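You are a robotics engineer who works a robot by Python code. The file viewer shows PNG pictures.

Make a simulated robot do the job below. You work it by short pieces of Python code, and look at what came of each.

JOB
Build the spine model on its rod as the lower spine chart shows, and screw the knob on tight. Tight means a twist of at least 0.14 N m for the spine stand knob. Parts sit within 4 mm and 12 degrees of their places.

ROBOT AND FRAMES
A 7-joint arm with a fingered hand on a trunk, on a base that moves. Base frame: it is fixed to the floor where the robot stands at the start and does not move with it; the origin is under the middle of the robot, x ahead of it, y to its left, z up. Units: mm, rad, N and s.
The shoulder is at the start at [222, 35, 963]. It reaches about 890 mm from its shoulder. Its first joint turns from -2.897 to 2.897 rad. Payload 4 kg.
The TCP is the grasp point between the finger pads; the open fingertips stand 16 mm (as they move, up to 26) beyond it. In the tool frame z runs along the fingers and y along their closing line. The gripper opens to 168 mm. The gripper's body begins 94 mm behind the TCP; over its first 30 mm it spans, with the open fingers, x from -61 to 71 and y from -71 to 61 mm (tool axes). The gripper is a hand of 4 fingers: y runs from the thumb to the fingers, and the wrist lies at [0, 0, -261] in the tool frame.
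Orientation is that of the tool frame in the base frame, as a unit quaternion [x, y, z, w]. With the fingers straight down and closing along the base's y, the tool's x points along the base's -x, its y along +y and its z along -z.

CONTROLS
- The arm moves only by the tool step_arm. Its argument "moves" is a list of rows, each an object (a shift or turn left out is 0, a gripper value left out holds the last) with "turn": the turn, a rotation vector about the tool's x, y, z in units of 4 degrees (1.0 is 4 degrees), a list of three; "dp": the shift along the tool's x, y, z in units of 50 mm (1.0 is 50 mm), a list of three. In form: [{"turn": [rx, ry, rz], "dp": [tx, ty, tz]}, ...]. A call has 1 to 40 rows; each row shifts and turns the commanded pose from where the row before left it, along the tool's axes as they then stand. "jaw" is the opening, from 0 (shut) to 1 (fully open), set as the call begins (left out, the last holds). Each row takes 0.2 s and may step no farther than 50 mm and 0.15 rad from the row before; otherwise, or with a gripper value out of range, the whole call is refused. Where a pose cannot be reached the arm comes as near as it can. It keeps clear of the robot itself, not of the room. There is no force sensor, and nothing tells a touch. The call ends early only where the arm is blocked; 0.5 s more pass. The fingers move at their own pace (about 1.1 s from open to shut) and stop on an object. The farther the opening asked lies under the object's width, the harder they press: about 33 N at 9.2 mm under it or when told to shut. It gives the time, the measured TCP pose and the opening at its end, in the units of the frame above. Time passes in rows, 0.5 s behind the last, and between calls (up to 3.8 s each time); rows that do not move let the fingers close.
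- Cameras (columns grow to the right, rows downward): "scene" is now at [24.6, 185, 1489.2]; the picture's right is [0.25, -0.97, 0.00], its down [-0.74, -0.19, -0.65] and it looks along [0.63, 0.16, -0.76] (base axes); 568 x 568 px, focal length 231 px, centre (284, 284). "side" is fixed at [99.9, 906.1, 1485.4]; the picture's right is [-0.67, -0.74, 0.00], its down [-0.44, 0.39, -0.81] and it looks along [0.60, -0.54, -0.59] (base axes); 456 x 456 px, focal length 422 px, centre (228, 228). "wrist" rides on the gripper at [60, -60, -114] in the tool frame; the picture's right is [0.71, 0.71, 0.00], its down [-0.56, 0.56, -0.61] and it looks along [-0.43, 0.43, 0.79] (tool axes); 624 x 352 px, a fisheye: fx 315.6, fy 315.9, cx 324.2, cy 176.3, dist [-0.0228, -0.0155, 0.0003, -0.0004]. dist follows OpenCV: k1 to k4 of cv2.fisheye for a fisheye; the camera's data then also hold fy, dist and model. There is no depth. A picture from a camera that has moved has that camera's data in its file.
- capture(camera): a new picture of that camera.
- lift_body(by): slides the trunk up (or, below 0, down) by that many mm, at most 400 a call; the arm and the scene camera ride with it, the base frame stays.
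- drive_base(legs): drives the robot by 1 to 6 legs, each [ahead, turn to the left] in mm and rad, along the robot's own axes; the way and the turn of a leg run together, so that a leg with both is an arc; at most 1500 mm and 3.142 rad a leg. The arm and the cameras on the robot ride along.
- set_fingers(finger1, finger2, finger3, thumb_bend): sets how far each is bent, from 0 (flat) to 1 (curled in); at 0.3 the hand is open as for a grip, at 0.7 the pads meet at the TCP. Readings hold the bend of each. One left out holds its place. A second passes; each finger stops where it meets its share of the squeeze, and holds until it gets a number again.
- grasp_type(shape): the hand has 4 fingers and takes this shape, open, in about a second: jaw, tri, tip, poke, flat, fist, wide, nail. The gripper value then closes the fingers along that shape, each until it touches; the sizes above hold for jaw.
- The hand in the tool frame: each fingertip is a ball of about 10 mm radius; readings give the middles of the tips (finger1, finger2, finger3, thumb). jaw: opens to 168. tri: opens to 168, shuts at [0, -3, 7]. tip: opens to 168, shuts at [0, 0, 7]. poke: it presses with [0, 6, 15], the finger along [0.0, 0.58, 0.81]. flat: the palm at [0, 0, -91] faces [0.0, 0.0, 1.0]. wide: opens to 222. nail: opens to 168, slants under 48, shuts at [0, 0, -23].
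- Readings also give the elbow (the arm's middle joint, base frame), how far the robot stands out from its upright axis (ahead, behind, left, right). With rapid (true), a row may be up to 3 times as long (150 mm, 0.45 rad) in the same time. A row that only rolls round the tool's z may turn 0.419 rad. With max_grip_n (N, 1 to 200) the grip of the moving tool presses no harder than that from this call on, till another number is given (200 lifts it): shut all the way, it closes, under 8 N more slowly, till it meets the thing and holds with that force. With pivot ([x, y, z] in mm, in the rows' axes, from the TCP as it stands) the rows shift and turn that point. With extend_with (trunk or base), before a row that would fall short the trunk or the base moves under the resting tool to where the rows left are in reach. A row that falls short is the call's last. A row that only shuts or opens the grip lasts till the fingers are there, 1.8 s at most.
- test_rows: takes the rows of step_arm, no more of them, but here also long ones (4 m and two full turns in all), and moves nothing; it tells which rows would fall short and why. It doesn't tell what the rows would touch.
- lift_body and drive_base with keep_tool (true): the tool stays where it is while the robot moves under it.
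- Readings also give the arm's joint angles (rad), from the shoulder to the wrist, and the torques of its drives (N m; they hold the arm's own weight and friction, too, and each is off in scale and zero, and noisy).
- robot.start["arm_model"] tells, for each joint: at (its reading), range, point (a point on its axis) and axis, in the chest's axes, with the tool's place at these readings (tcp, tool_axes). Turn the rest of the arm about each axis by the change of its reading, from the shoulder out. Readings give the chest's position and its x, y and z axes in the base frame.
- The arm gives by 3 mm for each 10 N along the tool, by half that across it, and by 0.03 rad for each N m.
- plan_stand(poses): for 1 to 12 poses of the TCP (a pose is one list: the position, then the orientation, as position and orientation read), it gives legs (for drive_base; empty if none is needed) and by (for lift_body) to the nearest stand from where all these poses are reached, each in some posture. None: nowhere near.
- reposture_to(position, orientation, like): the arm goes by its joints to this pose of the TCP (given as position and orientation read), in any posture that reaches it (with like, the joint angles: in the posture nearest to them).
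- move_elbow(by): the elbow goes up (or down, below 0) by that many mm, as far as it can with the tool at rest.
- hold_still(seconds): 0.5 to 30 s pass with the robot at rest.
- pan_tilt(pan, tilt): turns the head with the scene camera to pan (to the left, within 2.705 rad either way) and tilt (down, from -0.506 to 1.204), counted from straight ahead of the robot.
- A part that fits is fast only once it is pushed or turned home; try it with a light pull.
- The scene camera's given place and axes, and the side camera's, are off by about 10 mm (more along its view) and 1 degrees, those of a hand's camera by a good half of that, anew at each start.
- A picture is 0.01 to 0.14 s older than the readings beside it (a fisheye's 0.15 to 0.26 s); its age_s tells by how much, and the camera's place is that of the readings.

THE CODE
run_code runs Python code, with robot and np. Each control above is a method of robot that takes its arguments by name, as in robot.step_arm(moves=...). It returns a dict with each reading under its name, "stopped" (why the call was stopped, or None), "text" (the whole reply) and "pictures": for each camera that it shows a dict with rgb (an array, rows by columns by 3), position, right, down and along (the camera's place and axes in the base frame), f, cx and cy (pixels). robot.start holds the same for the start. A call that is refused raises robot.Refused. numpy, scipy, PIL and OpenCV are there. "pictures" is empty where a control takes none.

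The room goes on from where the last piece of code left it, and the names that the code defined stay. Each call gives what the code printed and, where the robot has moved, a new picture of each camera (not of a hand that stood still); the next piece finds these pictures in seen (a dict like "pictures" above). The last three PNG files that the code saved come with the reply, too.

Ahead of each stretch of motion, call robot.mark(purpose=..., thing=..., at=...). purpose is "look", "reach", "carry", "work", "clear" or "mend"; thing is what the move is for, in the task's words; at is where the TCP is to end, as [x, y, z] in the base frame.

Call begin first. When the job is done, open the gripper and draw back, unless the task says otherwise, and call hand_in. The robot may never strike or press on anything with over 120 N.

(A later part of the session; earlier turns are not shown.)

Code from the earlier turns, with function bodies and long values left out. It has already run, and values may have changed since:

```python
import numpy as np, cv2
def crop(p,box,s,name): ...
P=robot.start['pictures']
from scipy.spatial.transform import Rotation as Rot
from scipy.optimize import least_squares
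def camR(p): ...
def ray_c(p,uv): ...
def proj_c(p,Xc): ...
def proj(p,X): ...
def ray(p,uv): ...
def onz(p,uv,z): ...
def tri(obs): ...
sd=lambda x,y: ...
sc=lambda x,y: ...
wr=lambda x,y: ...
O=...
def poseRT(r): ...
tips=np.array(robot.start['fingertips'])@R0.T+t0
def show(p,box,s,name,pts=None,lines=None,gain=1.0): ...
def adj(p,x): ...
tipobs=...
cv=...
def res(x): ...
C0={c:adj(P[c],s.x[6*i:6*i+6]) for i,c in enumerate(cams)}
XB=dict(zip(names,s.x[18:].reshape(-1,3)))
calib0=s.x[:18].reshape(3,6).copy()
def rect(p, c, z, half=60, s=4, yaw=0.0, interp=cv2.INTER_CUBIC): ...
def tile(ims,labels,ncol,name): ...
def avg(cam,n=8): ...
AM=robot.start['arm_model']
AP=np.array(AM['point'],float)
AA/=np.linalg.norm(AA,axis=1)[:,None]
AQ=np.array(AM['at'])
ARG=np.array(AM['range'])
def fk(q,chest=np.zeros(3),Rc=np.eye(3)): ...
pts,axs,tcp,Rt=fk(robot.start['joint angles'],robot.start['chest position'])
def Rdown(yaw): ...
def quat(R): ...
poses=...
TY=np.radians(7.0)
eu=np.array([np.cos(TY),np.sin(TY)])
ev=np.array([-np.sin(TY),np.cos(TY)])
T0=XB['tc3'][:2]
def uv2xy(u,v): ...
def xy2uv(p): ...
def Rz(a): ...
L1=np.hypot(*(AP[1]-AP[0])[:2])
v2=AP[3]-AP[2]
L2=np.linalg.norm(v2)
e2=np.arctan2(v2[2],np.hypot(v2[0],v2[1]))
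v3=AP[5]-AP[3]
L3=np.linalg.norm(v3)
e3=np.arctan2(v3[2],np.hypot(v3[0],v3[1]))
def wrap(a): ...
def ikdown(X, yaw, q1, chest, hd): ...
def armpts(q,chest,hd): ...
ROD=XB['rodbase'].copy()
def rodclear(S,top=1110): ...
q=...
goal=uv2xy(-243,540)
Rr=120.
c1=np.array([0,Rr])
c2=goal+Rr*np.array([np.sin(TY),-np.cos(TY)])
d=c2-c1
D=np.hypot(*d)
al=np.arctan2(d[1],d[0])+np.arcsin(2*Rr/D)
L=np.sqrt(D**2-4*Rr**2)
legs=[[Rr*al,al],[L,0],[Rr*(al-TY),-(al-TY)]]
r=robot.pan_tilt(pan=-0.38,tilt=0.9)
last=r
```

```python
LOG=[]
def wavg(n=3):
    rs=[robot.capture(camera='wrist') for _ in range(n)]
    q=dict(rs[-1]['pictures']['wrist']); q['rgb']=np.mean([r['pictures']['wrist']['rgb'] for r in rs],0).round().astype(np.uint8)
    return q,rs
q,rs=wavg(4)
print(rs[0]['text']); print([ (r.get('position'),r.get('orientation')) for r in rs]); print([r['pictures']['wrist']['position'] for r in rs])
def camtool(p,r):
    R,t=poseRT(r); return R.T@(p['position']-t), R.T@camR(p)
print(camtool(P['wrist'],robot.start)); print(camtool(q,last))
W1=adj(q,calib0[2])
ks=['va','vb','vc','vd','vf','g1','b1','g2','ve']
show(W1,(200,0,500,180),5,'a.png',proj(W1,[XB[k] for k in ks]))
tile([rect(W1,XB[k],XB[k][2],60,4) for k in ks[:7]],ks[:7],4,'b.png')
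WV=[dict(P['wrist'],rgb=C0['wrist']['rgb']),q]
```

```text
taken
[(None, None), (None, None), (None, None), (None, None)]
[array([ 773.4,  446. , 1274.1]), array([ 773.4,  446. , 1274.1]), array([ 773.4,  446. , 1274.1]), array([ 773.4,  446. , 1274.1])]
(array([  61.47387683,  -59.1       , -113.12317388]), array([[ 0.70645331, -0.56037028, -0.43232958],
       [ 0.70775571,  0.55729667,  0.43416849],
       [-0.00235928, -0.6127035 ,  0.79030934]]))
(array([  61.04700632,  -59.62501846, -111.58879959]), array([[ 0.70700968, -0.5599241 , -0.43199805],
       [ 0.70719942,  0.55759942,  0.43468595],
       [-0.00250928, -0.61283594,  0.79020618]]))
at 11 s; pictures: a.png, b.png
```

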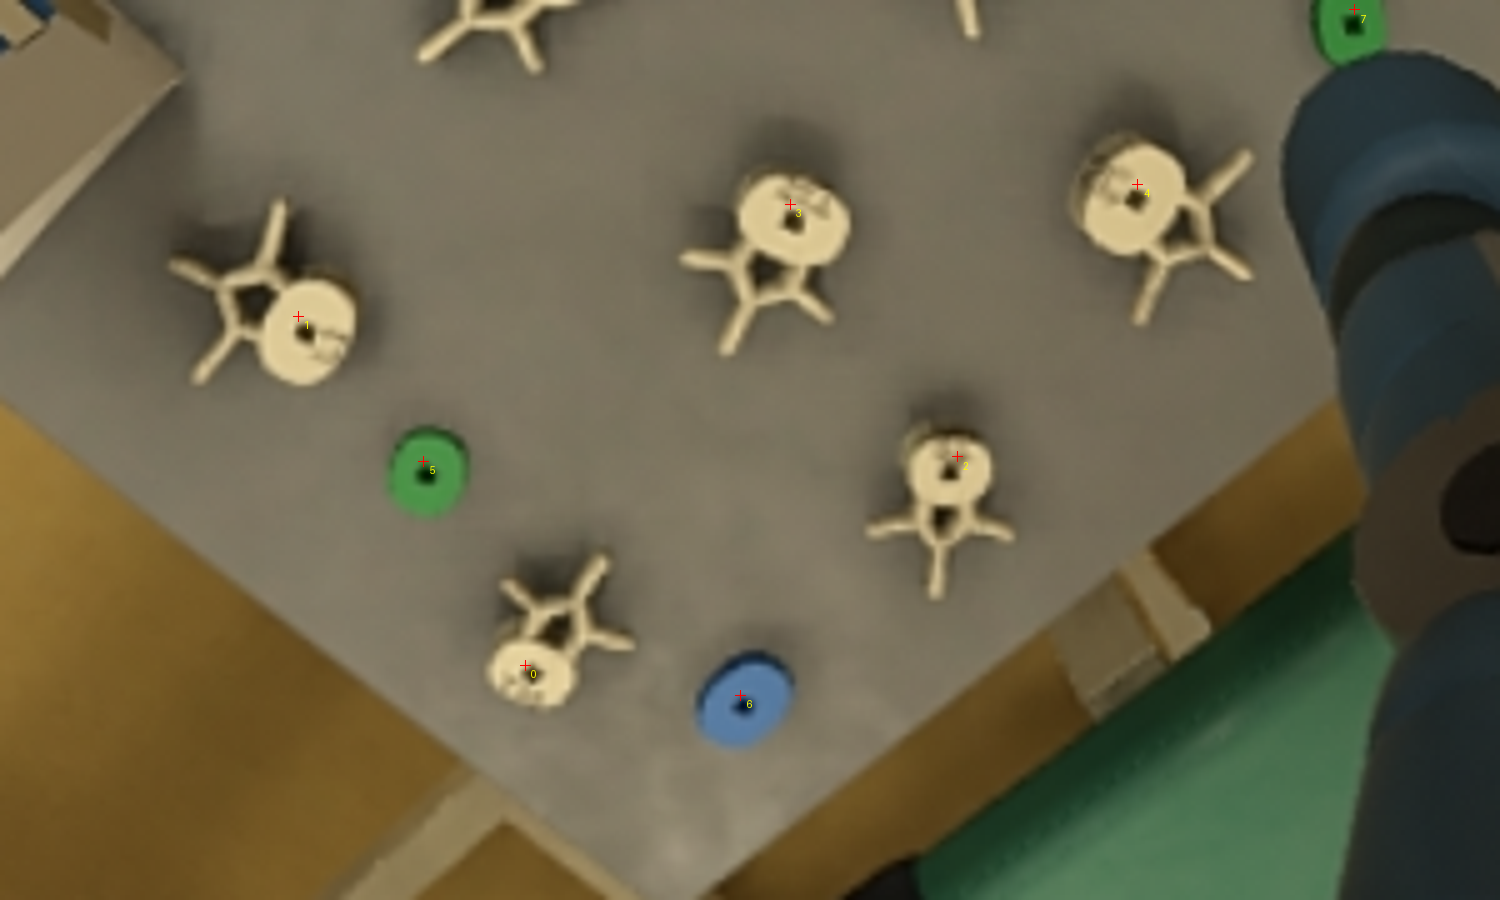

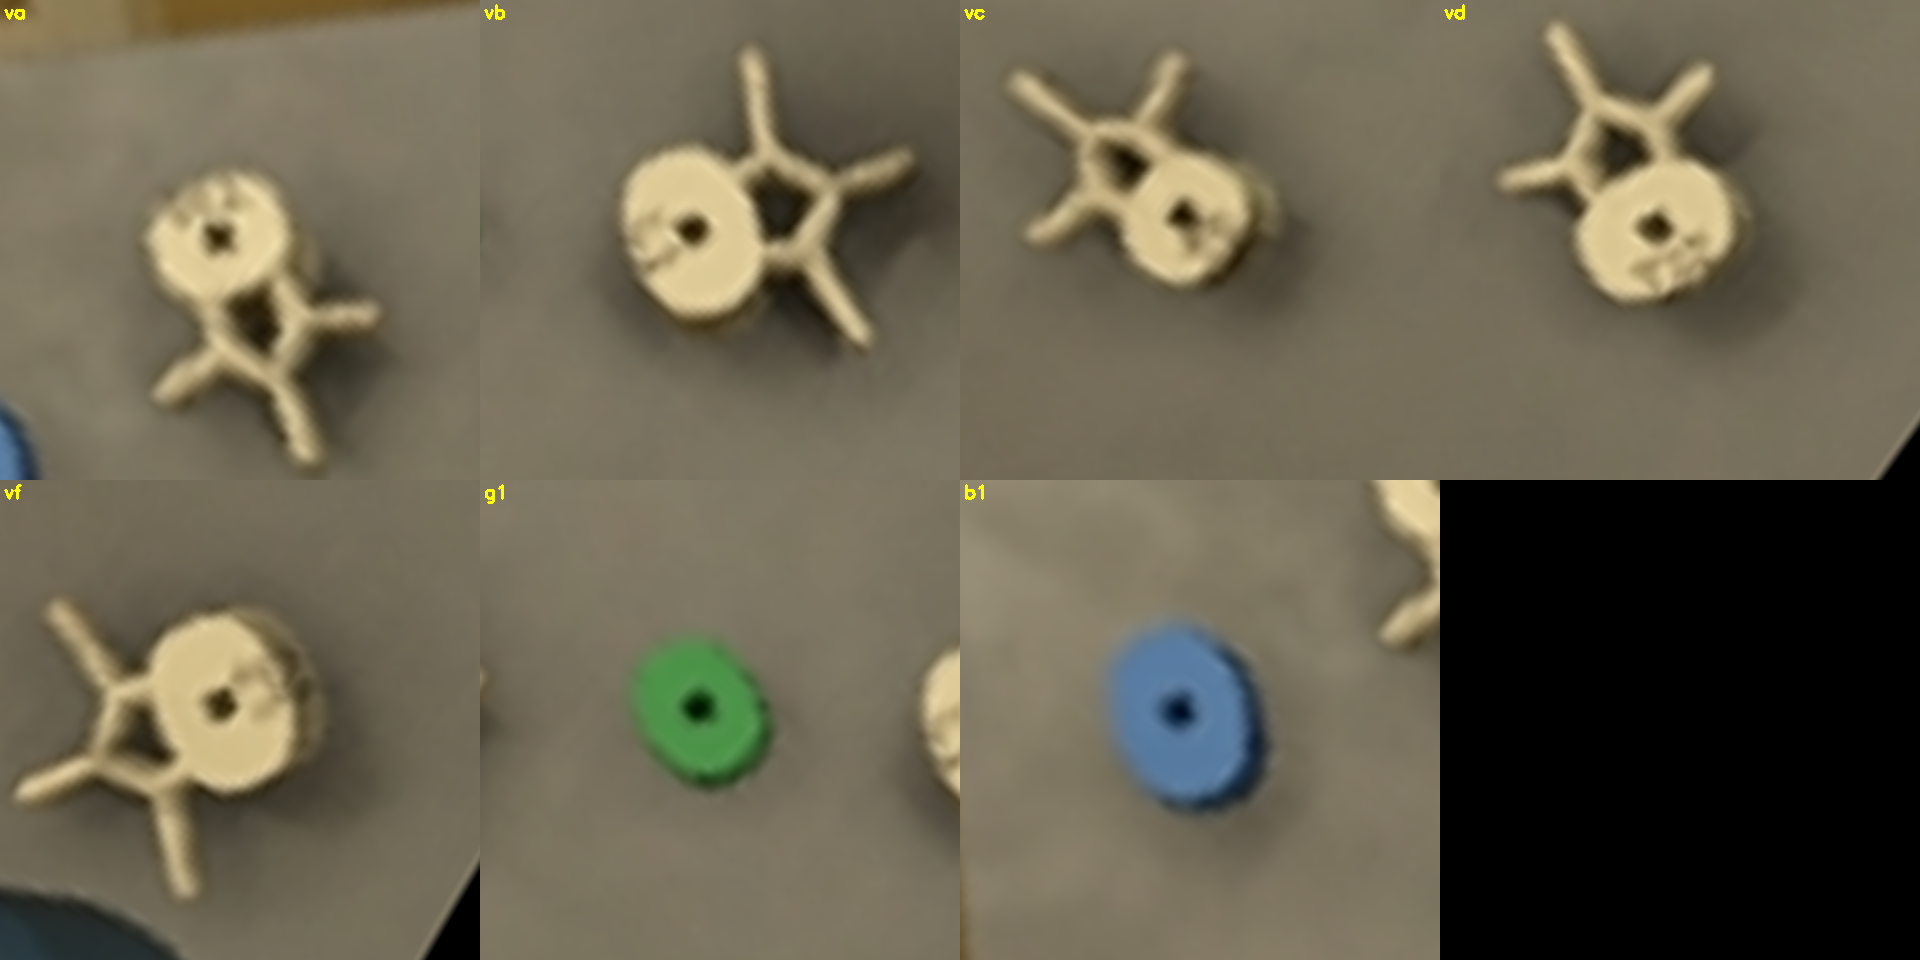

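```python
def chest_of(r): 
    ax=np.array(r['chest axes']); return np.array(r['chest position']),np.arctan2(ax[0,1],ax[0,0])
CH,HD=chest_of(last)
for q1 in np.arange(-1.2,0.3,0.1):
    q=ikdown([872,306,727],np.radians(-123),q1,CH,HD)
    print(round(q1,1),None if q is None else (q.round(2),round(rodclear(armpts(q,CH,HD)))))
Xg=[845,445,900]; yg=np.radians(-123)
qg=ikdown(Xg,yg,-0.85,CH,HD); print(qg)
q0=np.array(last['joint angles'])
for a in np.linspace(0,1,6):
    q=q0+(qg-q0)*a; print(fk(q,CH,Rz(HD))[2].round(0),round(rodclear(armpts(q,CH,HD))))
robot.mark(purpose='reach',thing='first blue disc',at=[872,306,727])
r=robot.reposture_to(position=Xg,orientation=quat(Rdown(yg)),like=qg.tolist()); print(r['text']); last=r
```

```text
-1.2 None
-1.1 (array([-1.1 ,  1.77,  1.54,  0.47,  0.  ,  1.14,  0.04]), 22)
-1.0 (array([-1.  ,  1.67,  1.38,  0.79,  0.  ,  0.98,  0.03]), 21)
-0.9 (array([-0.9 ,  1.57,  1.28,  0.98,  0.  ,  0.88,  0.03]), 21)
-0.8 (array([-0.8 ,  1.47,  1.21,  1.13,  0.  ,  0.8 ,  0.03]), 22)
-0.7 (array([-0.7 ,  1.37,  1.15,  1.26,  0.  ,  0.73,  0.04]), 22)
-0.6 (array([-0.6 ,  1.26,  1.1 ,  1.37,  0.  ,  0.67,  0.05]), 21)
-0.5 (array([-0.5 ,  1.14,  1.05,  1.47,  0.  ,  0.62,  0.06]), 19)
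-0.4 (array([-0.4 ,  1.03,  1.02,  1.56,  0.  ,  0.57,  0.08]), 17)
-0.3 (array([-0.3 ,  0.9 ,  0.98,  1.63,  0.  ,  0.52,  0.1 ]), 16)
-0.2 (array([-0.2 ,  0.78,  0.96,  1.7 ,  0.  ,  0.48,  0.13]), 15)
-0.1 (array([-0.1 ,  0.64,  0.93,  1.76,  0.  ,  0.45,  0.16]), 14)
0.0 (array([0.  , 0.51, 0.91, 1.8 , 0.  , 0.42, 0.19]), 13)
0.1 (array([0.1 , 0.37, 0.9 , 1.84, 0.  , 0.4 , 0.23]), 13)
0.2 (array([0.2 , 0.23, 0.89, 1.86, 0.  , 0.39, 0.28]), 12)
[-0.85        1.26954124  0.54231424  1.69068067  0.          0.90877509
  0.2837874 ]
[ 828.  514. 1163.] 231
[ 856.  509. 1115.] 250
[ 871.  498. 1064.] 228
[ 875.  483. 1010.] 194
[866. 464. 956.] 159
[845. 445. 900.] 128
time: 12.9
position: [843.8, 444.2, 899.8]
orientation: [0.88, 0.476, 0.0, -0.002]
grip_width: 168.2
shape: jaw
bend: [0.3, 0.3, 0.3, 0.3]
fingertips: [[93.4, 0.2, 6.5], [0.1, 92.6, 6.7], [-93.0, 0.7, 6.9], [0.8, -93.3, 6.7]]
joint angles: [-0.869, 1.293, 0.56, 1.67, -0.009, 0.911, 0.279]
joint torques: [-1.08, 0.11, -14.1, -5.56, 0.06, -0.17, -0.06]
elbow: [608.1, 518.0, 1306.9]
trunk travel left (down, up): [-587.0, 3.0]
robot x, y, heading: [297.1, 422.9, 0.118]
stands out: [635.0, 258.0, 267.0, 267.0]
chest position: [295.1, 422.4, 1105.3]
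chest axes: [[0.993, 0.1184, 0.0002], [-0.1184, 0.993, -0.0001], [-0.0002, 0.0001, 1.0]]
head pan, tilt: [-0.38, 0.899]
at 13 s; pictures: scene, wrist, side
```

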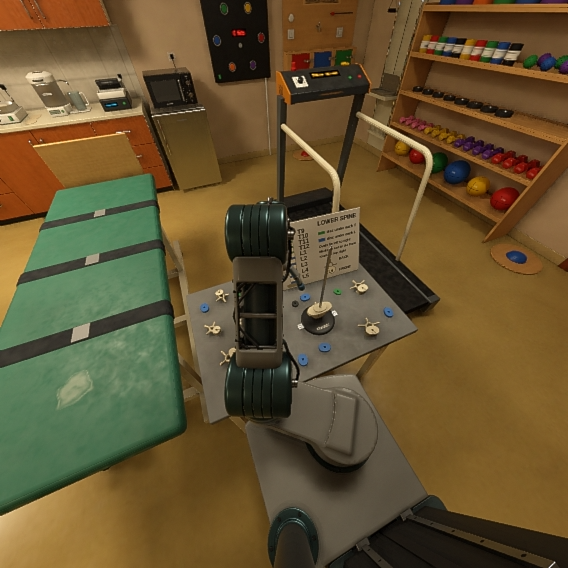

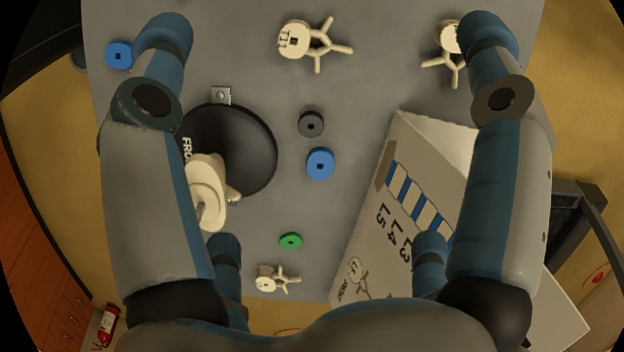

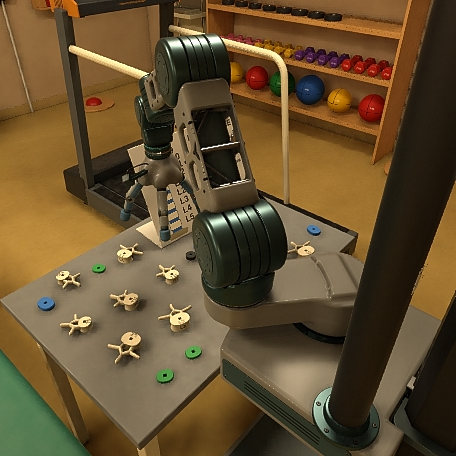

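```python
VIEWS=[]
def snap(r,n=2):
    q,_=wavg(n); v={'p':q,'r':{k:r[k] for k in ('position','orientation','joint angles','fingertips','chest position','chest axes','grip_width','time')},'obs':{}}
    VIEWS.append(v); return v
VIEWS.append({'p':WV[0],'r':robot.start,'obs':{}})
VIEWS.append({'p':WV[1],'r':{'position':[827.1,512.3,1162.5],'orientation':[-0.06,0.998,-0.001,0.001],'fingertips':robot.start['fingertips']},'obs':{}})
v=snap(last)
print(camtool(v['p'],last))
WC=calib0[2].copy()
def cam(v): return adj(v['p'],WC+v.get('d',0))
def px2w(c,half,s,col,row,z,yaw=0.):
    a=-((row+.5)/s-half); b=-((col+.5)/s-half)
    return np.array([c[0]+a*np.cos(yaw)-b*np.sin(yaw),c[1]+a*np.sin(yaw)+b*np.cos(yaw),z])
def hole(p,X,search=9,hs=8.):
    half=search+10; s=6
    im=rect(p,X,X[2],half,s).astype(float).max(2)
    k=lambda w:cv2.blur(im,(int(w*s)|1,)*2)
    ring=(k(14)*196-k(10)*100)/96; sc_=(ring-k(5))/(ring+10)
    n=im.shape[0]; yy,xx=np.mgrid[:n,:n]; sc_[np.hypot(yy-n/2,xx-n/2)>search*s]=-9
    y,x=np.unravel_index(sc_.argmax(),sc_.shape); q=sc_.max()
    for _ in range(3):
        rr=np.hypot(yy-y,xx-x)/s; hi=np.median(im[(rr>6.5)&(rr<8)]); lo=np.percentile(im[rr<4],15)
        w=np.clip(((hi-im)/(hi-lo+1e-6)-0.3)/0.4,0,1)*(rr<6.2); y=(w*yy).sum()/w.sum(); x=(w*xx).sum()/w.sum()
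    Xh=px2w(X,half,s,x,y,X[2]); return Xh,proj(p,Xh)[0],q,np.sqrt(w.sum())/s
XP={k:XB[k].copy() for k in XB if k[0] in 'bgvk'}
def detect(v,ks):
    for k in ks:
        Xh,uv,q,sz=hole(cam(v),XP[k]); v['obs'][k]=uv; print(k,(Xh-XP[k])[:2].round(1),round(q,2),round(sz,1),end=' | ')
    print()
detect(VIEWS[0],['vd','ve','vg','b2','b3','b4','knob','g4','vh','vi','b5'])
detect(VIEWS[1],['va','vb','vc','vd','vf','g1','b1','g2'])
detect(VIEWS[2],['ve','b4','knob','g4','vh','b2'])
ks=['ve','b4','knob','g4','vh','b2']
tile([rect(cam(v),XP[k],XP[k][2],40,5) for k in ks],ks,3,'a.png')
show(v['p'],(140,0,480,310),4,'b.png',list(v['obs'].values()))
```

```text
(array([  60.02097824,  -60.41609423, -113.3742816 ]), array([[ 0.70749335, -0.55913689, -0.43222575],
       [ 0.70671653,  0.55783054,  0.43517449],
       [-0.00221339, -0.61334414,  0.78981268]]))
vd [0.6 0.4] 0.4 7.1 | ve [-0.1  0.8] 0.49 6.9 | vg [-0.3  0.3] 0.5 7.0 | b2 [-0.   0.6] 0.49 7.0 | b3 [0.5 0.7] 0.59 6.7 | b4 [0.2 0.1] 0.46 7.1 | knob [0.2 0.1] 0.54 6.8 | g4 [0.2 0.8] 0.51 6.8 | vh [0.8 0.6] 0.66 6.7 | vi [0.1 0.6] 0.68 6.9 | b5 [0.2 0.7] 0.7 6.7 | 
va [0.6 5.3] 0.59 6.7 | vb [2.4 6.8] 0.66 6.5 | vc [5.3 3.6] 0.62 7.0 | vd [3. 6.] 0.63 6.9 | vf [3.8 4.7] 0.62 6.8 | g1 [3.1 5.2] 0.65 6.5 | b1 [2.2 5.2] 0.57 6.8 | code13:24: RuntimeWarning: invalid value encountered in scalar divide
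  w=np.clip(((hi-im)/(hi-lo+1e-6)-0.3)/0.4,0,1)*(rr<6.2); y=(w*yy).sum()/w.sum(); x=(w*xx).sum()/w.sum()
numpy/_core/fromnumeric.py:3860: RuntimeWarning: Mean of empty slice.
  return _methods._mean(a, axis=axis, dtype=dtype,
numpy/_core/_methods.py:144: RuntimeWarning: invalid value encountered in scalar divide
  ret = ret.dtype.type(ret / rcount)
Traceback (most recent call last):
  File "code13", line 32, in <module>
    detect(VIEWS[1],['va','vb','vc','vd','vf','g1','b1','g2'])
    ~~~~~~^^^^^^^^^^^^^^^^^^^^^^^^^^^^^^^^^^^^^^^^^^^^^^^^^^^^
  File "code13", line 29, in detect
    Xh,uv,q,sz=hole(cam(v),XP[k]); v['obs'][k]=uv; print(k,(Xh-XP[k])[:2].round(1),round(q,2),round(sz,1),end=' | ')
               ~~~~^^^^^^^^^^^^^^
  File "code13", line 23, in hole
    rr=np.hypot(yy-y,xx-x)/s; hi=np.median(im[(rr>6.5)&(rr<8)]); lo=np.percentile(im[rr<4],15)
                                                                    ~~~~~~~~~~~~~^^^^^^^^^^^^^
IndexError: index -1 is out of bounds for axis 0 with size 0
at 13 s; pictures: none, as the robot has not moved
```

```python
detect(VIEWS[2],['ve','b4','knob','g4','vh','b2'])
FIX=calib0[:2].copy()
tipw={j:cv['wrist'](*uv) for j,uv in tipobs['wrist'].items()}
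def BA(verbose=True):
    global WC,FIX
    vs=[v for v in VIEWS if v['obs']]; ks=list(XP); nv=len(vs)
    def res(x):
        wc=x[:6]; fx=x[6:18].reshape(2,6); d=x[18:18+6*nv].reshape(nv,6); X=x[18+6*nv:].reshape(-1,3); Xd=dict(zip(ks,X))
        r=[wc[:3]/0.008,wc[3:]/4,(fx[:,:3]/0.015).ravel(),(fx[:,3:]/9).ravel(),(d[:,:3]/0.001).ravel(),(d[:,3:]/0.6).ravel()]
        for i,c in enumerate(['side','scene']):
            C=adj(P[c],fx[i]); kk=[k for k in ks if k in O and O[k][i] is not None and k!='rodtip']
            r.append(((proj(C,[Xd[k] for k in kk])-[O[k][i] for k in kk])/0.4).ravel())
            r.append(((proj(C,tips[list(tipobs[c])])-[cv[c](*uv) for uv in tipobs[c].values()])/0.7).ravel())
        for i,v in enumerate(vs):
            C=adj(v['p'],wc+d[i]); kk=list(v['obs'])
            r.append(((proj(C,[Xd[k] for k in kk])-[v['obs'][k] for k in kk])/0.35).ravel())
            if v is VIEWS[0]: r.append(((proj(C,tips[list(tipw)])-list(tipw.values()))/3).ravel())
            for uv in v.get('rodline',[]):
                dd=ray(C,uv)[0]; o=Xd['tip']-C['position']; r.append([(dd[0]*o[1]-dd[1]*o[0])/np.hypot(*dd[:2])/0.4])
        for g in (['b1','b2','b3','b4','b5'],['g1','g2','g3','g4']):
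            z=np.array([Xd[k][2] for k in g]); r.append((z-z.mean())/0.1)
        return np.concatenate(r)
    x0=np.r_[WC,FIX.ravel(),np.ravel([v.get('d',np.zeros(6)) for v in vs]),np.ravel([XP[k] for k in ks])]
    s=least_squares(res,x0,loss='soft_l1',x_scale='jac'); x=s.x
    WC=x[:6]; FIX=x[6:18].reshape(2,6)
    for i,v in enumerate(vs): v['d']=x[18+6*i:24+6*i]
    sd_=np.sqrt(np.diag(np.linalg.inv(s.jac.T@s.jac)))
    for i,k in enumerate(ks): XP[k]=x[18+6*nv+3*i:21+6*nv+3*i]
    print('cost',round(s.cost,1),'n',len(s.fun),'WC',WC.round(4),'sd',sd_[:6].round(4))
    if verbose:
        for i,k in enumerate(ks): print(k,XP[k].round(1),sd_[18+6*nv+3*i:21+6*nv+3*i].round(1))
        for v in vs: print(v['d'].round(4),{k:(proj(cam(v),XP[k])[0]-uv).round(1).tolist() for k,uv in v['obs'].items()})
BA()
v=VIEWS[2]; ks=['ve','b4','knob','g4','vh','b2']
tile([rect(cam(v),XP[k],XP[k][2],40,5) for k in ks],ks,3,'a.png')
show(v['p'],(140,0,480,310),4,'b.png',list(v['obs'].values()))
```

```text
ve [-0.9  7.1] 0.7 6.9 | b4 [-9.   7.3] 0.47 7.0 | knob [-5.6  7.4] 0.77 6.0 | g4 [3.2 9.1] 0.08 6.3 | vh [2.4 2.8] 0.2 6.2 | b2 [ 9.  -3.2] 0.25 6.7 | 
cost 69.1 n 189 WC [ 1.1500e-02 -1.6000e-03  9.8000e-03 -9.1830e-01  3.3814e+00 -5.2836e+00] sd [0.0036 0.0028 0.0034 1.4653 1.3281 1.4601]
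b1 [944.1 745.8 705.6] [1.8 1.6 1.8]
va [1001.7  674.7  712.5] [1.7 1.5 3.4]
g1 [979.8 583.3 700. ] [1.4 1.4 2.3]
vb [970.3 505.8 715.2] [1.7 1.4 3.5]
vc [814.1 705.  712.2] [1.5 1.4 2.8]
vd [804.7 585.7 715. ] [1.4 1.3 2.6]
ve [810.9 457.  714. ] [1.  1.  2.7]
vf [694.4 651.  718.9] [1.6 1.4 2.4]
vg [670.3 533.3 719. ] [1.5 1.5 2.4]
g2 [578.2 642.1 700. ] [1.7 1.7 2.3]
g3 [587.2 559.3 700. ] [1.6 1.7 2.3]
b2 [611.3 405.  705.6] [1.9 1.6 1.8]
b3 [627.9 315.1 705.7] [1.2 1.3 1.8]
b4 [865.8 310.6 705.7] [1.7 1.2 1.8]
knob [844.6 364.6 711. ] [1.1 1.2 2.5]
g4 [865.5 155.2 700. ] [1.4 1.4 2.3]
vh [835.5  48.1 723. ] [1.4 1.3 2.3]
vi [634.9 114.7 722.8] [1.2 1.2 1.9]
b5 [698.6  -2.6 705.6] [1.3 1.3 1.8]
[-1.000e-04  1.000e-04 -9.000e-04 -3.354e-01 -1.724e-01  2.890e-02] {'vd': [0.4, 0.1], 've': [0.5, 0.1], 'vg': [-0.1, 0.2], 'b2': [-3.4, -0.1], 'b3': [-0.1, -0.2], 'b4': [2.8, -0.5], 'knob': [2.1, 0.1], 'g4': [-0.8, 0.1], 'vh': [-0.2, 0.1], 'vi': [-0.1, 0.0], 'b5': [-0.1, -0.0]}
[-0.000e+00  4.000e-04 -1.000e-04  1.597e-01 -1.870e-02 -7.200e-02] {'va': [-0.0, 0.1], 'vb': [-0.1, -0.1], 'vc': [0.1, -0.1], 'vd': [-0.2, -0.1], 'vf': [-0.0, 0.0], 'g1': [0.1, 0.0], 'b1': [0.3, 0.1]}
[ 2.000e-04 -6.000e-04  1.700e-03  1.207e-01  2.652e-01 -2.910e-02] {'ve': [0.1, 0.4], 'b4': [0.8, 0.1], 'knob': [0.3, 0.3], 'g4': [-0.4, -0.1], 'vh': [-0.4, -0.5], 'b2': [-0.6, -0.9]}
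at 13 s; pictures: a.png, b.png
```

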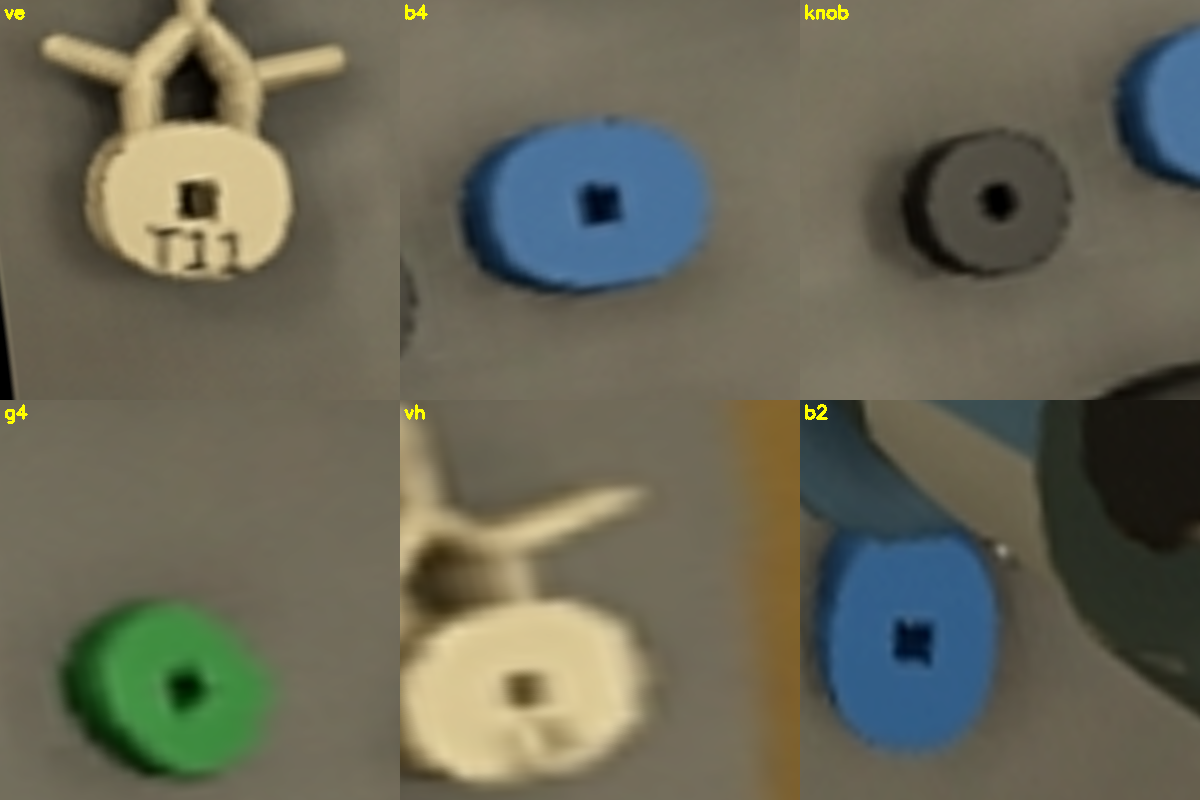

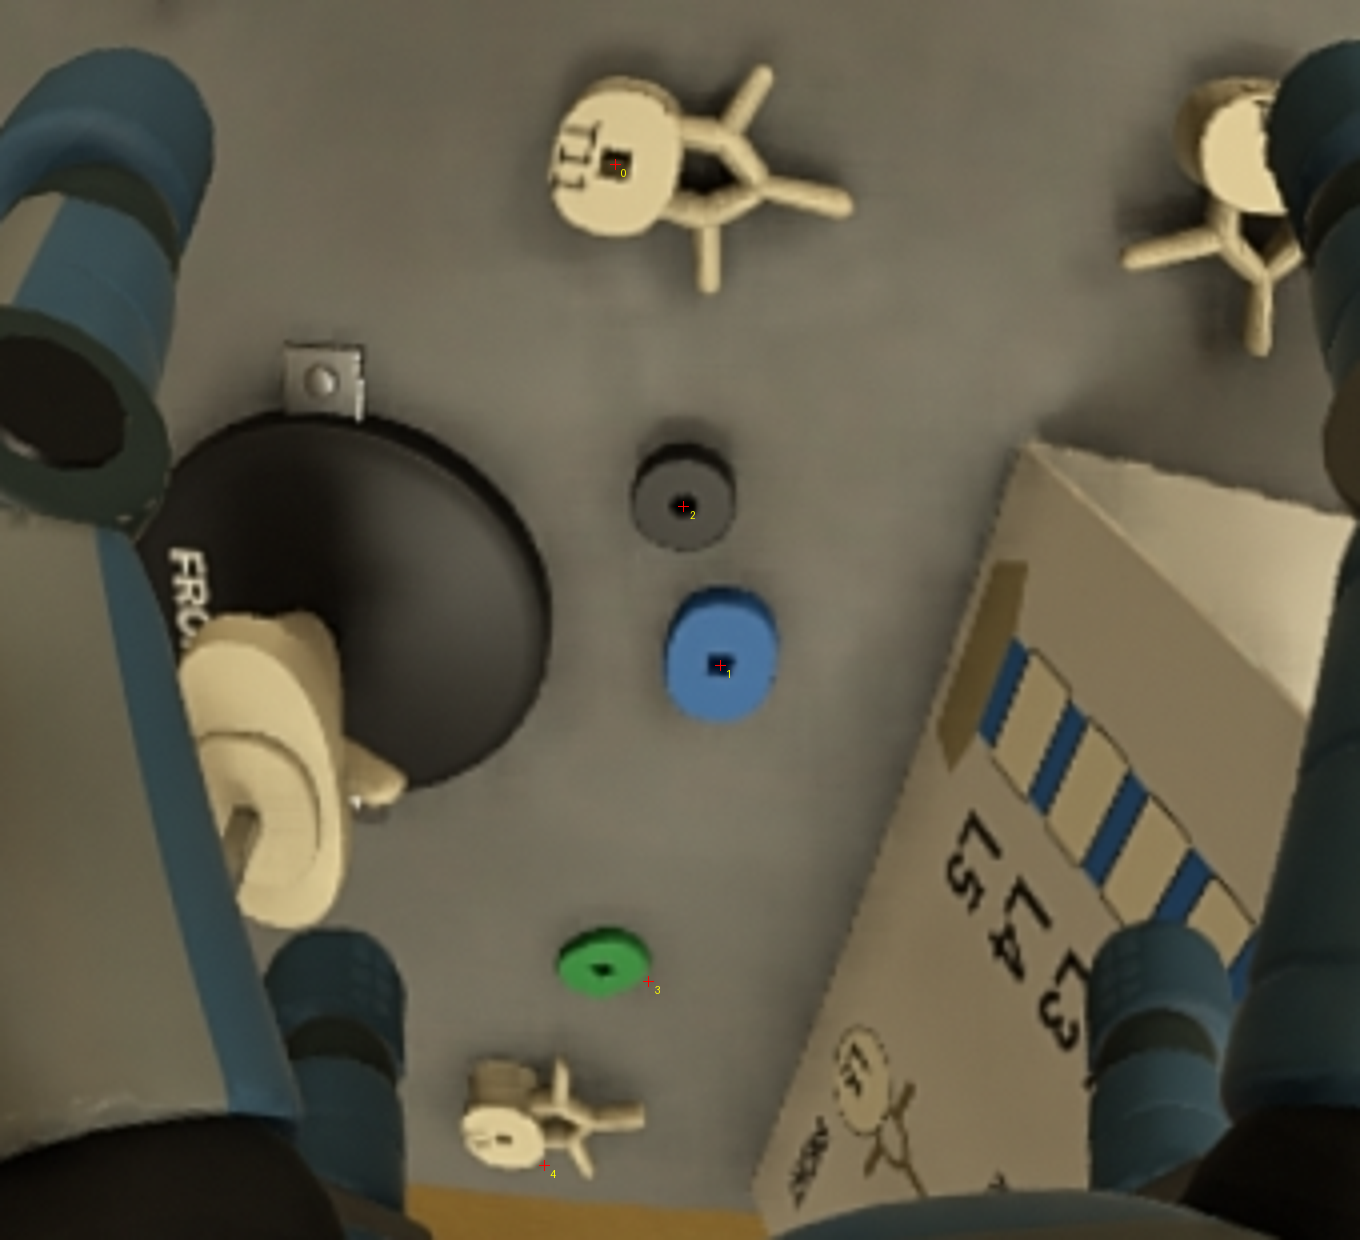

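```python
v=VIEWS[2]
for k,uv in (('g4',(140+602/4-.5,969/4-.5)),('vh',(140+505/4-.5,1139/4-.5)),('b2',(117.5,55.5))):
    X=onz(cam(v),uv,XP[k][2])[0]; Xh,uv2,q,sz=hole(cam(v),X,search=4); v['obs'][k]=uv2; print(k,uv,uv2,q)
BA()
```

```text
g4 (290.0, 241.75) [290.17238273 241.98280177] 0.604983676446329
vh (265.75, 284.25) [265.51118962 284.38971904] 0.4573510594084832
b2 (117.5, 55.5) [117.56861263  55.67368676] 0.6292337119746213
cost 60.9 n 189 WC [ 1.9000e-03  9.0000e-03  9.3000e-03 -1.7499e+00  1.0878e+00 -6.5784e+00] sd [0.0028 0.003  0.0036 1.5941 1.2252 1.8324]
b1 [940.8 749.5 710.3] [1.6 1.6 1.7]
va [996.5 677.7 721. ] [1.7 1.5 2.7]
g1 [975.3 587.1 707.6] [1.5 1.4 2. ]
vb [965.9 510.1 722.8] [1.7 1.4 2.9]
vc [811.  707.7 719. ] [1.5 1.4 2.4]
vd [801.8 589.  721.8] [1.3 1.2 2.2]
ve [810.2 457.4 720.4] [1.1 1.1 2.1]
vf [692.4 653.8 724.3] [1.4 1.4 2.2]
vg [667.5 537.2 725.4] [1.4 1.5 2.2]
g2 [575.5 646.1 707.6] [1.6 1.6 2. ]
g3 [584.2 563.7 707.6] [1.5 1.6 2. ]
b2 [604.2 414.9 710.3] [1.1 1.3 1.7]
b3 [625.8 319.  710.3] [1.1 1.2 1.7]
b4 [868.5 312.  710.3] [1.2 1.1 1.7]
knob [846.2 365.8 715.5] [1.1 1.1 2. ]
g4 [856.8 160.2 707.6] [1.7 1.3 2. ]
vh [830.   53.9 726.5] [1.8 1.6 2.1]
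vi [633.2 118.5 725.9] [1.2 1.1 1.8]
b5 [695.8   2.2 710.3] [1.4 1.3 1.7]
[ 5.0000e-04 -1.1000e-03  1.2000e-03 -8.0090e-01 -2.1780e-01  1.4547e+00] {'vd': [-0.0, -0.0], 've': [-1.2, -0.0], 'vg': [-0.1, 0.2], 'b2': [-0.2, 0.1], 'b3': [-0.0, -0.1], 'b4': [0.1, 0.0], 'knob': [-0.2, 0.1], 'g4': [0.6, -0.2], 'vh': [0.8, -0.4], 'vi': [-0.1, 0.0], 'b5': [0.0, -0.1]}
[ 3.000e-04  1.000e-04  3.000e-04  1.086e-01 -1.627e-01 -9.900e-02] {'va': [-0.0, 0.1], 'vb': [-0.1, -0.3], 'vc': [0.1, 0.0], 'vd': [0.1, -0.1], 'vf': [0.0, 0.2], 'g1': [0.1, -0.1], 'b1': [-0.1, -0.0]}
[-1.1000e-03  1.2000e-03 -2.7100e-02  4.0780e-01  5.0270e-01 -1.1698e+00] {'ve': [-0.1, -0.2], 'b4': [0.1, -0.0], 'knob': [-0.1, -0.2], 'g4': [0.6, 0.3], 'vh': [0.4, 1.2], 'b2': [-0.1, 0.1]}
at 13 s; pictures: none, as the robot has not moved
```

```python
# world := frame of the readings AFTER the drive; the start pictures get a planar offset G
G=np.zeros(3)
def shiftcam(p,g,c=np.array([297.,423,0])):
    q=dict(p); R=Rz(g[2]); q['position']=R@(p['position']-c)+c+[g[0],g[1],0]
    q['right'],q['down'],q['along']=(R@camR(p)).T; return q
def cam(v):
    C=adj(v['p'],WC+v.get('d',0)); return shiftcam(C,G) if v is VIEWS[0] else C
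def fixcam(c): return shiftcam(adj(P[c],FIX[['side','scene'].index(c)]),G)
def BA(verbose=True):
    global WC,FIX,G
    vs=[v for v in VIEWS if v['obs']]; ks=list(XP); nv=len(vs)
    def res(x):
        g=x[-3:]; x=x[:-3]
        wc=x[:6]; fx=x[6:18].reshape(2,6); d=x[18:18+6*nv].reshape(nv,6); X=x[18+6*nv:].reshape(-1,3); Xd=dict(zip(ks,X))
        r=[wc[:3]/0.008,wc[3:]/4,(fx[:,:3]/0.015).ravel(),(fx[:,3:]/9).ravel(),(d[:,:3]/0.001).ravel(),(d[:,3:]/0.6).ravel(),g/[30,30,.05]]
        for i,c in enumerate(['side','scene']):
            C=adj(P[c],fx[i]); kk=[k for k in ks if k in O and O[k][i] is not None and k!='rodtip']
            r.append(((proj(shiftcam(C,g),[Xd[k] for k in kk])-[O[k][i] for k in kk])/0.4).ravel())
            r.append(((proj(C,tips[list(tipobs[c])])-[cv[c](*uv) for uv in tipobs[c].values()])/0.7).ravel())
        for i,v in enumerate(vs):
            C=adj(v['p'],wc+d[i]); kk=list(v['obs'])
            if v is VIEWS[0]:
                r.append(((proj(C,tips[list(tipw)])-list(tipw.values()))/3).ravel()); C=shiftcam(C,g)
            r.append(((proj(C,[Xd[k] for k in kk])-[v['obs'][k] for k in kk])/0.35).ravel())
            for uv in v.get('rodline',[]):
                dd=ray(C,uv)[0]; o=Xd['tip']-C['position']; r.append([(dd[0]*o[1]-dd[1]*o[0])/np.hypot(*dd[:2])/0.4])
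        for gr in (['b1','b2','b3','b4','b5'],['g1','g2','g3','g4']):
            z=np.array([Xd[k][2] for k in gr]); r.append((z-z.mean())/0.1)
        return np.concatenate(r)
    x0=np.r_[WC,FIX.ravel(),np.ravel([v.get('d',np.zeros(6)) for v in vs]),np.ravel([XP[k] for k in ks]),G]
    s=least_squares(res,x0,loss='soft_l1',f_scale=2,x_scale='jac'); x=s.x
    WC=x[:6]; FIX=x[6:18].reshape(2,6); G=x[-3:]
    for i,v in enumerate(vs): v['d']=x[18+6*i:24+6*i]
    sd_=np.sqrt(np.diag(np.linalg.inv(s.jac.T@s.jac)))
    for i,k in enumerate(ks): XP[k]=x[18+6*nv+3*i:21+6*nv+3*i]
    print('cost',round(s.cost,1),'n',len(s.fun),'WC',WC.round(4),'sd',sd_[:6].round(4),'G',G.round(4))
    for i,k in enumerate(ks):
        if verbose is True or (verbose and k in verbose): print(k,XP[k].round(1),sd_[18+6*nv+3*i:21+6*nv+3*i].round(1))
    for v in (vs if verbose is True else vs[-2:]): print(v['d'].round(4).tolist(),{k:(proj(cam(v),XP[k])[0]-uv).round(1).tolist() for k,uv in v['obs'].items()})
np.set_printoptions(suppress=True,linewidth=200)
BA()
R,t=poseRT(last); tp=np.array(last['fingertips'])@R.T+t
sp=robot.capture(camera='side')['pictures']['side']
a=dict(fixcam('side'),rgb=sp['rgb']); b=dict(adj(P['side'],FIX[0]),rgb=sp['rgb'])
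show(a,(110,150,200,250),10,'a.png',np.r_[proj(a,tp),proj(b,tp)],gain=1.4)
```

```text
cost 48.2 n 192 WC [ 0.0033 -0.0074  0.0109 -0.4707  1.6862 -5.2038] sd [0.0023 0.004  0.0039 1.2712 1.0449 1.1975] G [-11.3913  17.5702  -0.035 ]
b1 [951.3 747.2 703.8] [2.  1.8 2.4]
va [1005.4  673.3  716.4] [2.  1.6 3. ]
g1 [983.7 582.7 700.9] [1.6 1.5 2.5]
vb [973.5 505.2 715.1] [1.8 1.4 3.1]
vc [819.7 707.9 710.8] [1.7 1.5 2.9]
vd [808.4 588.  712.9] [1.3 1.1 2.8]
ve [809.7 455.9 713.5] [0.9 0.9 2.6]
vf [699.  656.  713.7] [1.6 1.5 2.9]
vg [669.2 540.6 717.4] [1.4 1.4 2.6]
g2 [577.6 654.2 700.9] [2.  1.8 2.5]
g3 [583.7 570.7 700.9] [1.9 1.7 2.5]
b2 [599.8 419.8 703.8] [1.6 1.4 2.4]
b3 [618.  322.8 703.8] [1.7 1.8 2.4]
b4 [864.3 306.6 703.8] [1.2 1.4 2.4]
knob [843.4 361.7 708.6] [1.  1.2 2.6]
g4 [847.  153.6 700.9] [1.8 2.1 2.5]
vh [816.4  47.3 718.9] [2.3 2.5 2.5]
vi [616.9 121.2 720.7] [2.5 2.5 2.5]
b5 [676.4   1.1 703.8] [2.9 2.8 2.4]
[0.0007, -0.0003, 0.0, -0.208, -0.2959, 0.5329] {'vd': [-0.1, -0.1], 've': [-0.6, 0.0], 'vg': [0.1, -0.0], 'b2': [0.0, -0.1], 'b3': [0.0, -0.3], 'b4': [0.1, 0.2], 'knob': [-0.2, 0.1], 'g4': [0.3, -0.1], 'vh': [0.4, -0.2], 'vi': [-0.1, 0.1], 'b5': [-0.1, 0.1]}
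[0.0002, -0.0004, 0.0015, 0.0704, -0.0412, -0.1079] {'va': [-0.1, -0.1], 'vb': [-0.1, -0.7], 'vc': [0.1, 0.4], 'vd': [0.2, -0.0], 'vf': [0.1, 0.8], 'g1': [0.0, -0.5], 'b1': [-0.3, 0.1]}
[-0.0008, 0.0006, -0.0013, 0.1248, 0.3838, -0.5207] {'ve': [-0.2, -0.2], 'b4': [0.0, -0.0], 'knob': [-0.1, -0.2], 'g4': [0.3, 0.1], 'vh': [0.3, 0.5], 'b2': [-0.1, 0.1]}
at 13 s; pictures: a.png
```

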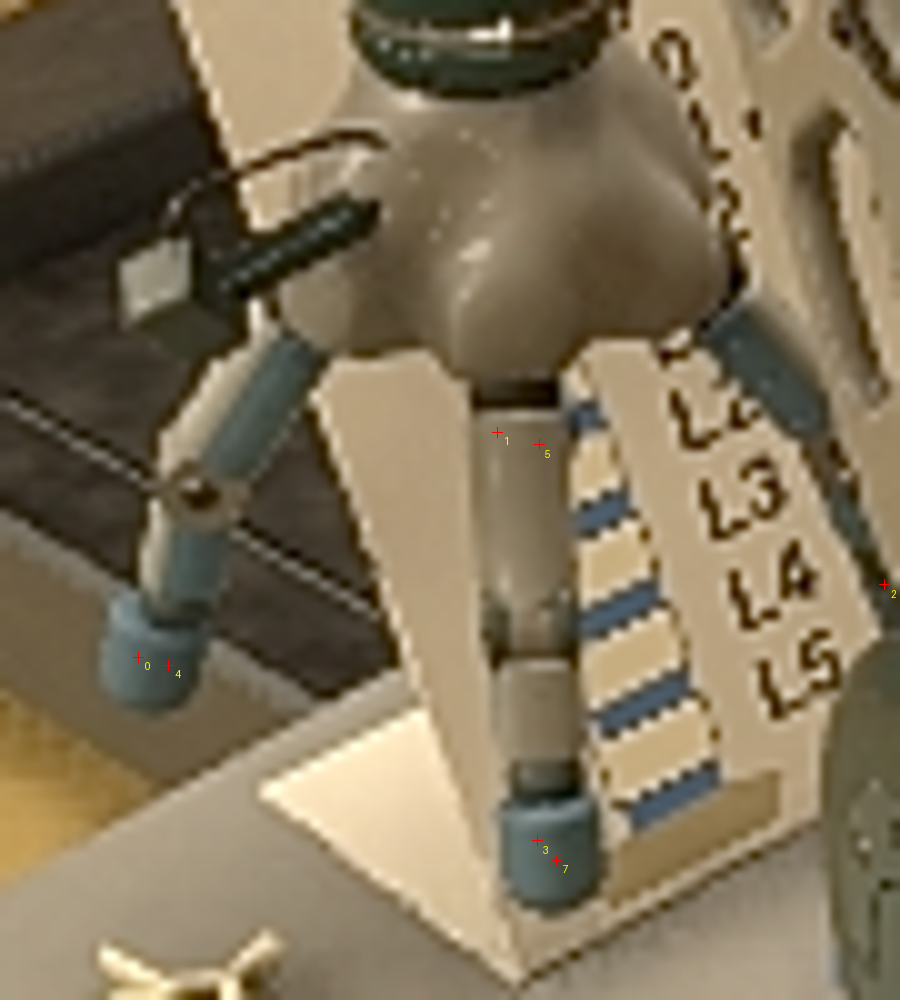

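```python
import os; print(os.listdir('.'))
for i,v in enumerate(VIEWS):
    for nm,C in (('nom',v['p']),('c0',adj(v['p'],calib0[2]))):
        print(i,nm,{k:(onz(C,uv,XB[k][2])[0]-XB[k])[:2].round(1).tolist() for k,uv in v['obs'].items()})
p=VIEWS[2]['p']; print({k:p[k] for k in p if k!='rgb'})
print({k:seen['wrist'][k] for k in seen['wrist'] if k!='rgb'})
b=dict(adj(P['side'],calib0[0]),rgb=sp['rgb'])
print(tp)
show(b,(110,150,200,250),10,'a.png',proj(b,tp),gain=1.4)
s2=robot.capture(camera='scene')['pictures']['scene']; S2=adj(s2,calib0[1])
ks=['b1','va','vc','b2','b3','b4','knob','g4','vh','vi','b5','rodbase','tc3','tc1','tc2','ch2','ch4']
show(S2,(180,190,430,430),5,'b.png',np.r_[proj(S2,[XB[k] for k in ks]),proj(S2,tp)],gain=1.2)
```

```text
['now.json', '.link', '.new', 'a.png', '.mark', 'c.png', '.shown', 'printed.txt', 'pics', 'b.png']
0 nom {'vd': [-5.7, 0.2], 've': [-5.2, 1.8], 'vg': [-5.3, -1.0], 'b2': [-3.5, -0.2], 'b3': [-2.2, 0.9], 'b4': [-3.5, 2.9], 'knob': [-4.0, 2.3], 'g4': [-1.9, 4.4], 'vh': [-0.3, 4.5], 'vi': [-0.9, 2.3], 'b5': [0.2, 3.6]}
0 c0 {'vd': [0.6, 0.4], 've': [-0.1, 0.8], 'vg': [-0.3, 0.3], 'b2': [-0.0, 0.6], 'b3': [0.5, 0.7], 'b4': [0.2, 0.1], 'knob': [0.2, 0.1], 'g4': [0.2, 0.8], 'vh': [0.8, 0.6], 'vi': [0.1, 0.6], 'b5': [0.2, 0.7]}
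1 nom {'va': [-1.2, 7.4], 'vb': [2.3, 9.4], 'vc': [4.1, 3.6], 'vd': [2.8, 6.7], 'vf': [3.7, 3.9], 'g1': [2.3, 7.5], 'b1': [-0.1, 6.3]}
1 c0 {'va': [0.6, 5.3], 'vb': [2.4, 6.8], 'vc': [5.3, 3.6], 'vd': [3.0, 6.0], 'vf': [3.8, 4.7], 'g1': [3.1, 5.2], 'b1': [2.2, 5.2]}
2 nom {'ve': [0.8, 6.1], 'b4': [-6.6, 8.1], 'knob': [-3.5, 7.6], 'g4': [-10.9, 13.7], 'vh': [-11.1, 21.8], 'b2': [3.4, 12.1]}
2 c0 {'ve': [-0.9, 7.1], 'b4': [-9.0, 7.3], 'knob': [-5.6, 7.4], 'g4': [-14.7, 11.9], 'vh': [-16.1, 19.5], 'b2': [0.2, 14.8]}
{'position': array([ 826.3,  527.1, 1013.5]), 'right': array([0.9787, 0.2054, 0.0011]), 'down': array([ 0.162 , -0.7754,  0.6103]), 'along': array([ 0.1261, -0.5971, -0.7921]), 'f': 315.6, 'cx': 324.2, 'cy': 176.3, 'fy': 315.9, 'dist': array([-0.0228, -0.0155,  0.0003, -0.0004]), 'model': 'fisheye', 'age_s': 0.216}
{'position': array([ 826.3,  527.1, 1013.5]), 'right': array([0.9787, 0.2054, 0.0011]), 'down': array([ 0.162 , -0.7754,  0.6103]), 'along': array([ 0.1261, -0.5971, -0.7921]), 'f': 315.6, 'cx': 324.2, 'cy': 176.3, 'fy': 315.9, 'dist': array([-0.0228, -0.0155,  0.0003, -0.0004]), 'model': 'fisheye', 'age_s': 0.216}
[[895.07206458 522.28357809 893.47700813]
 [921.34261024 393.62878779 892.77461088]
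 [793.47460928 366.00576435 892.72069492]
 [766.13860577 495.95467842 893.42966972]]
at 13 s; pictures: a.png, b.png
```

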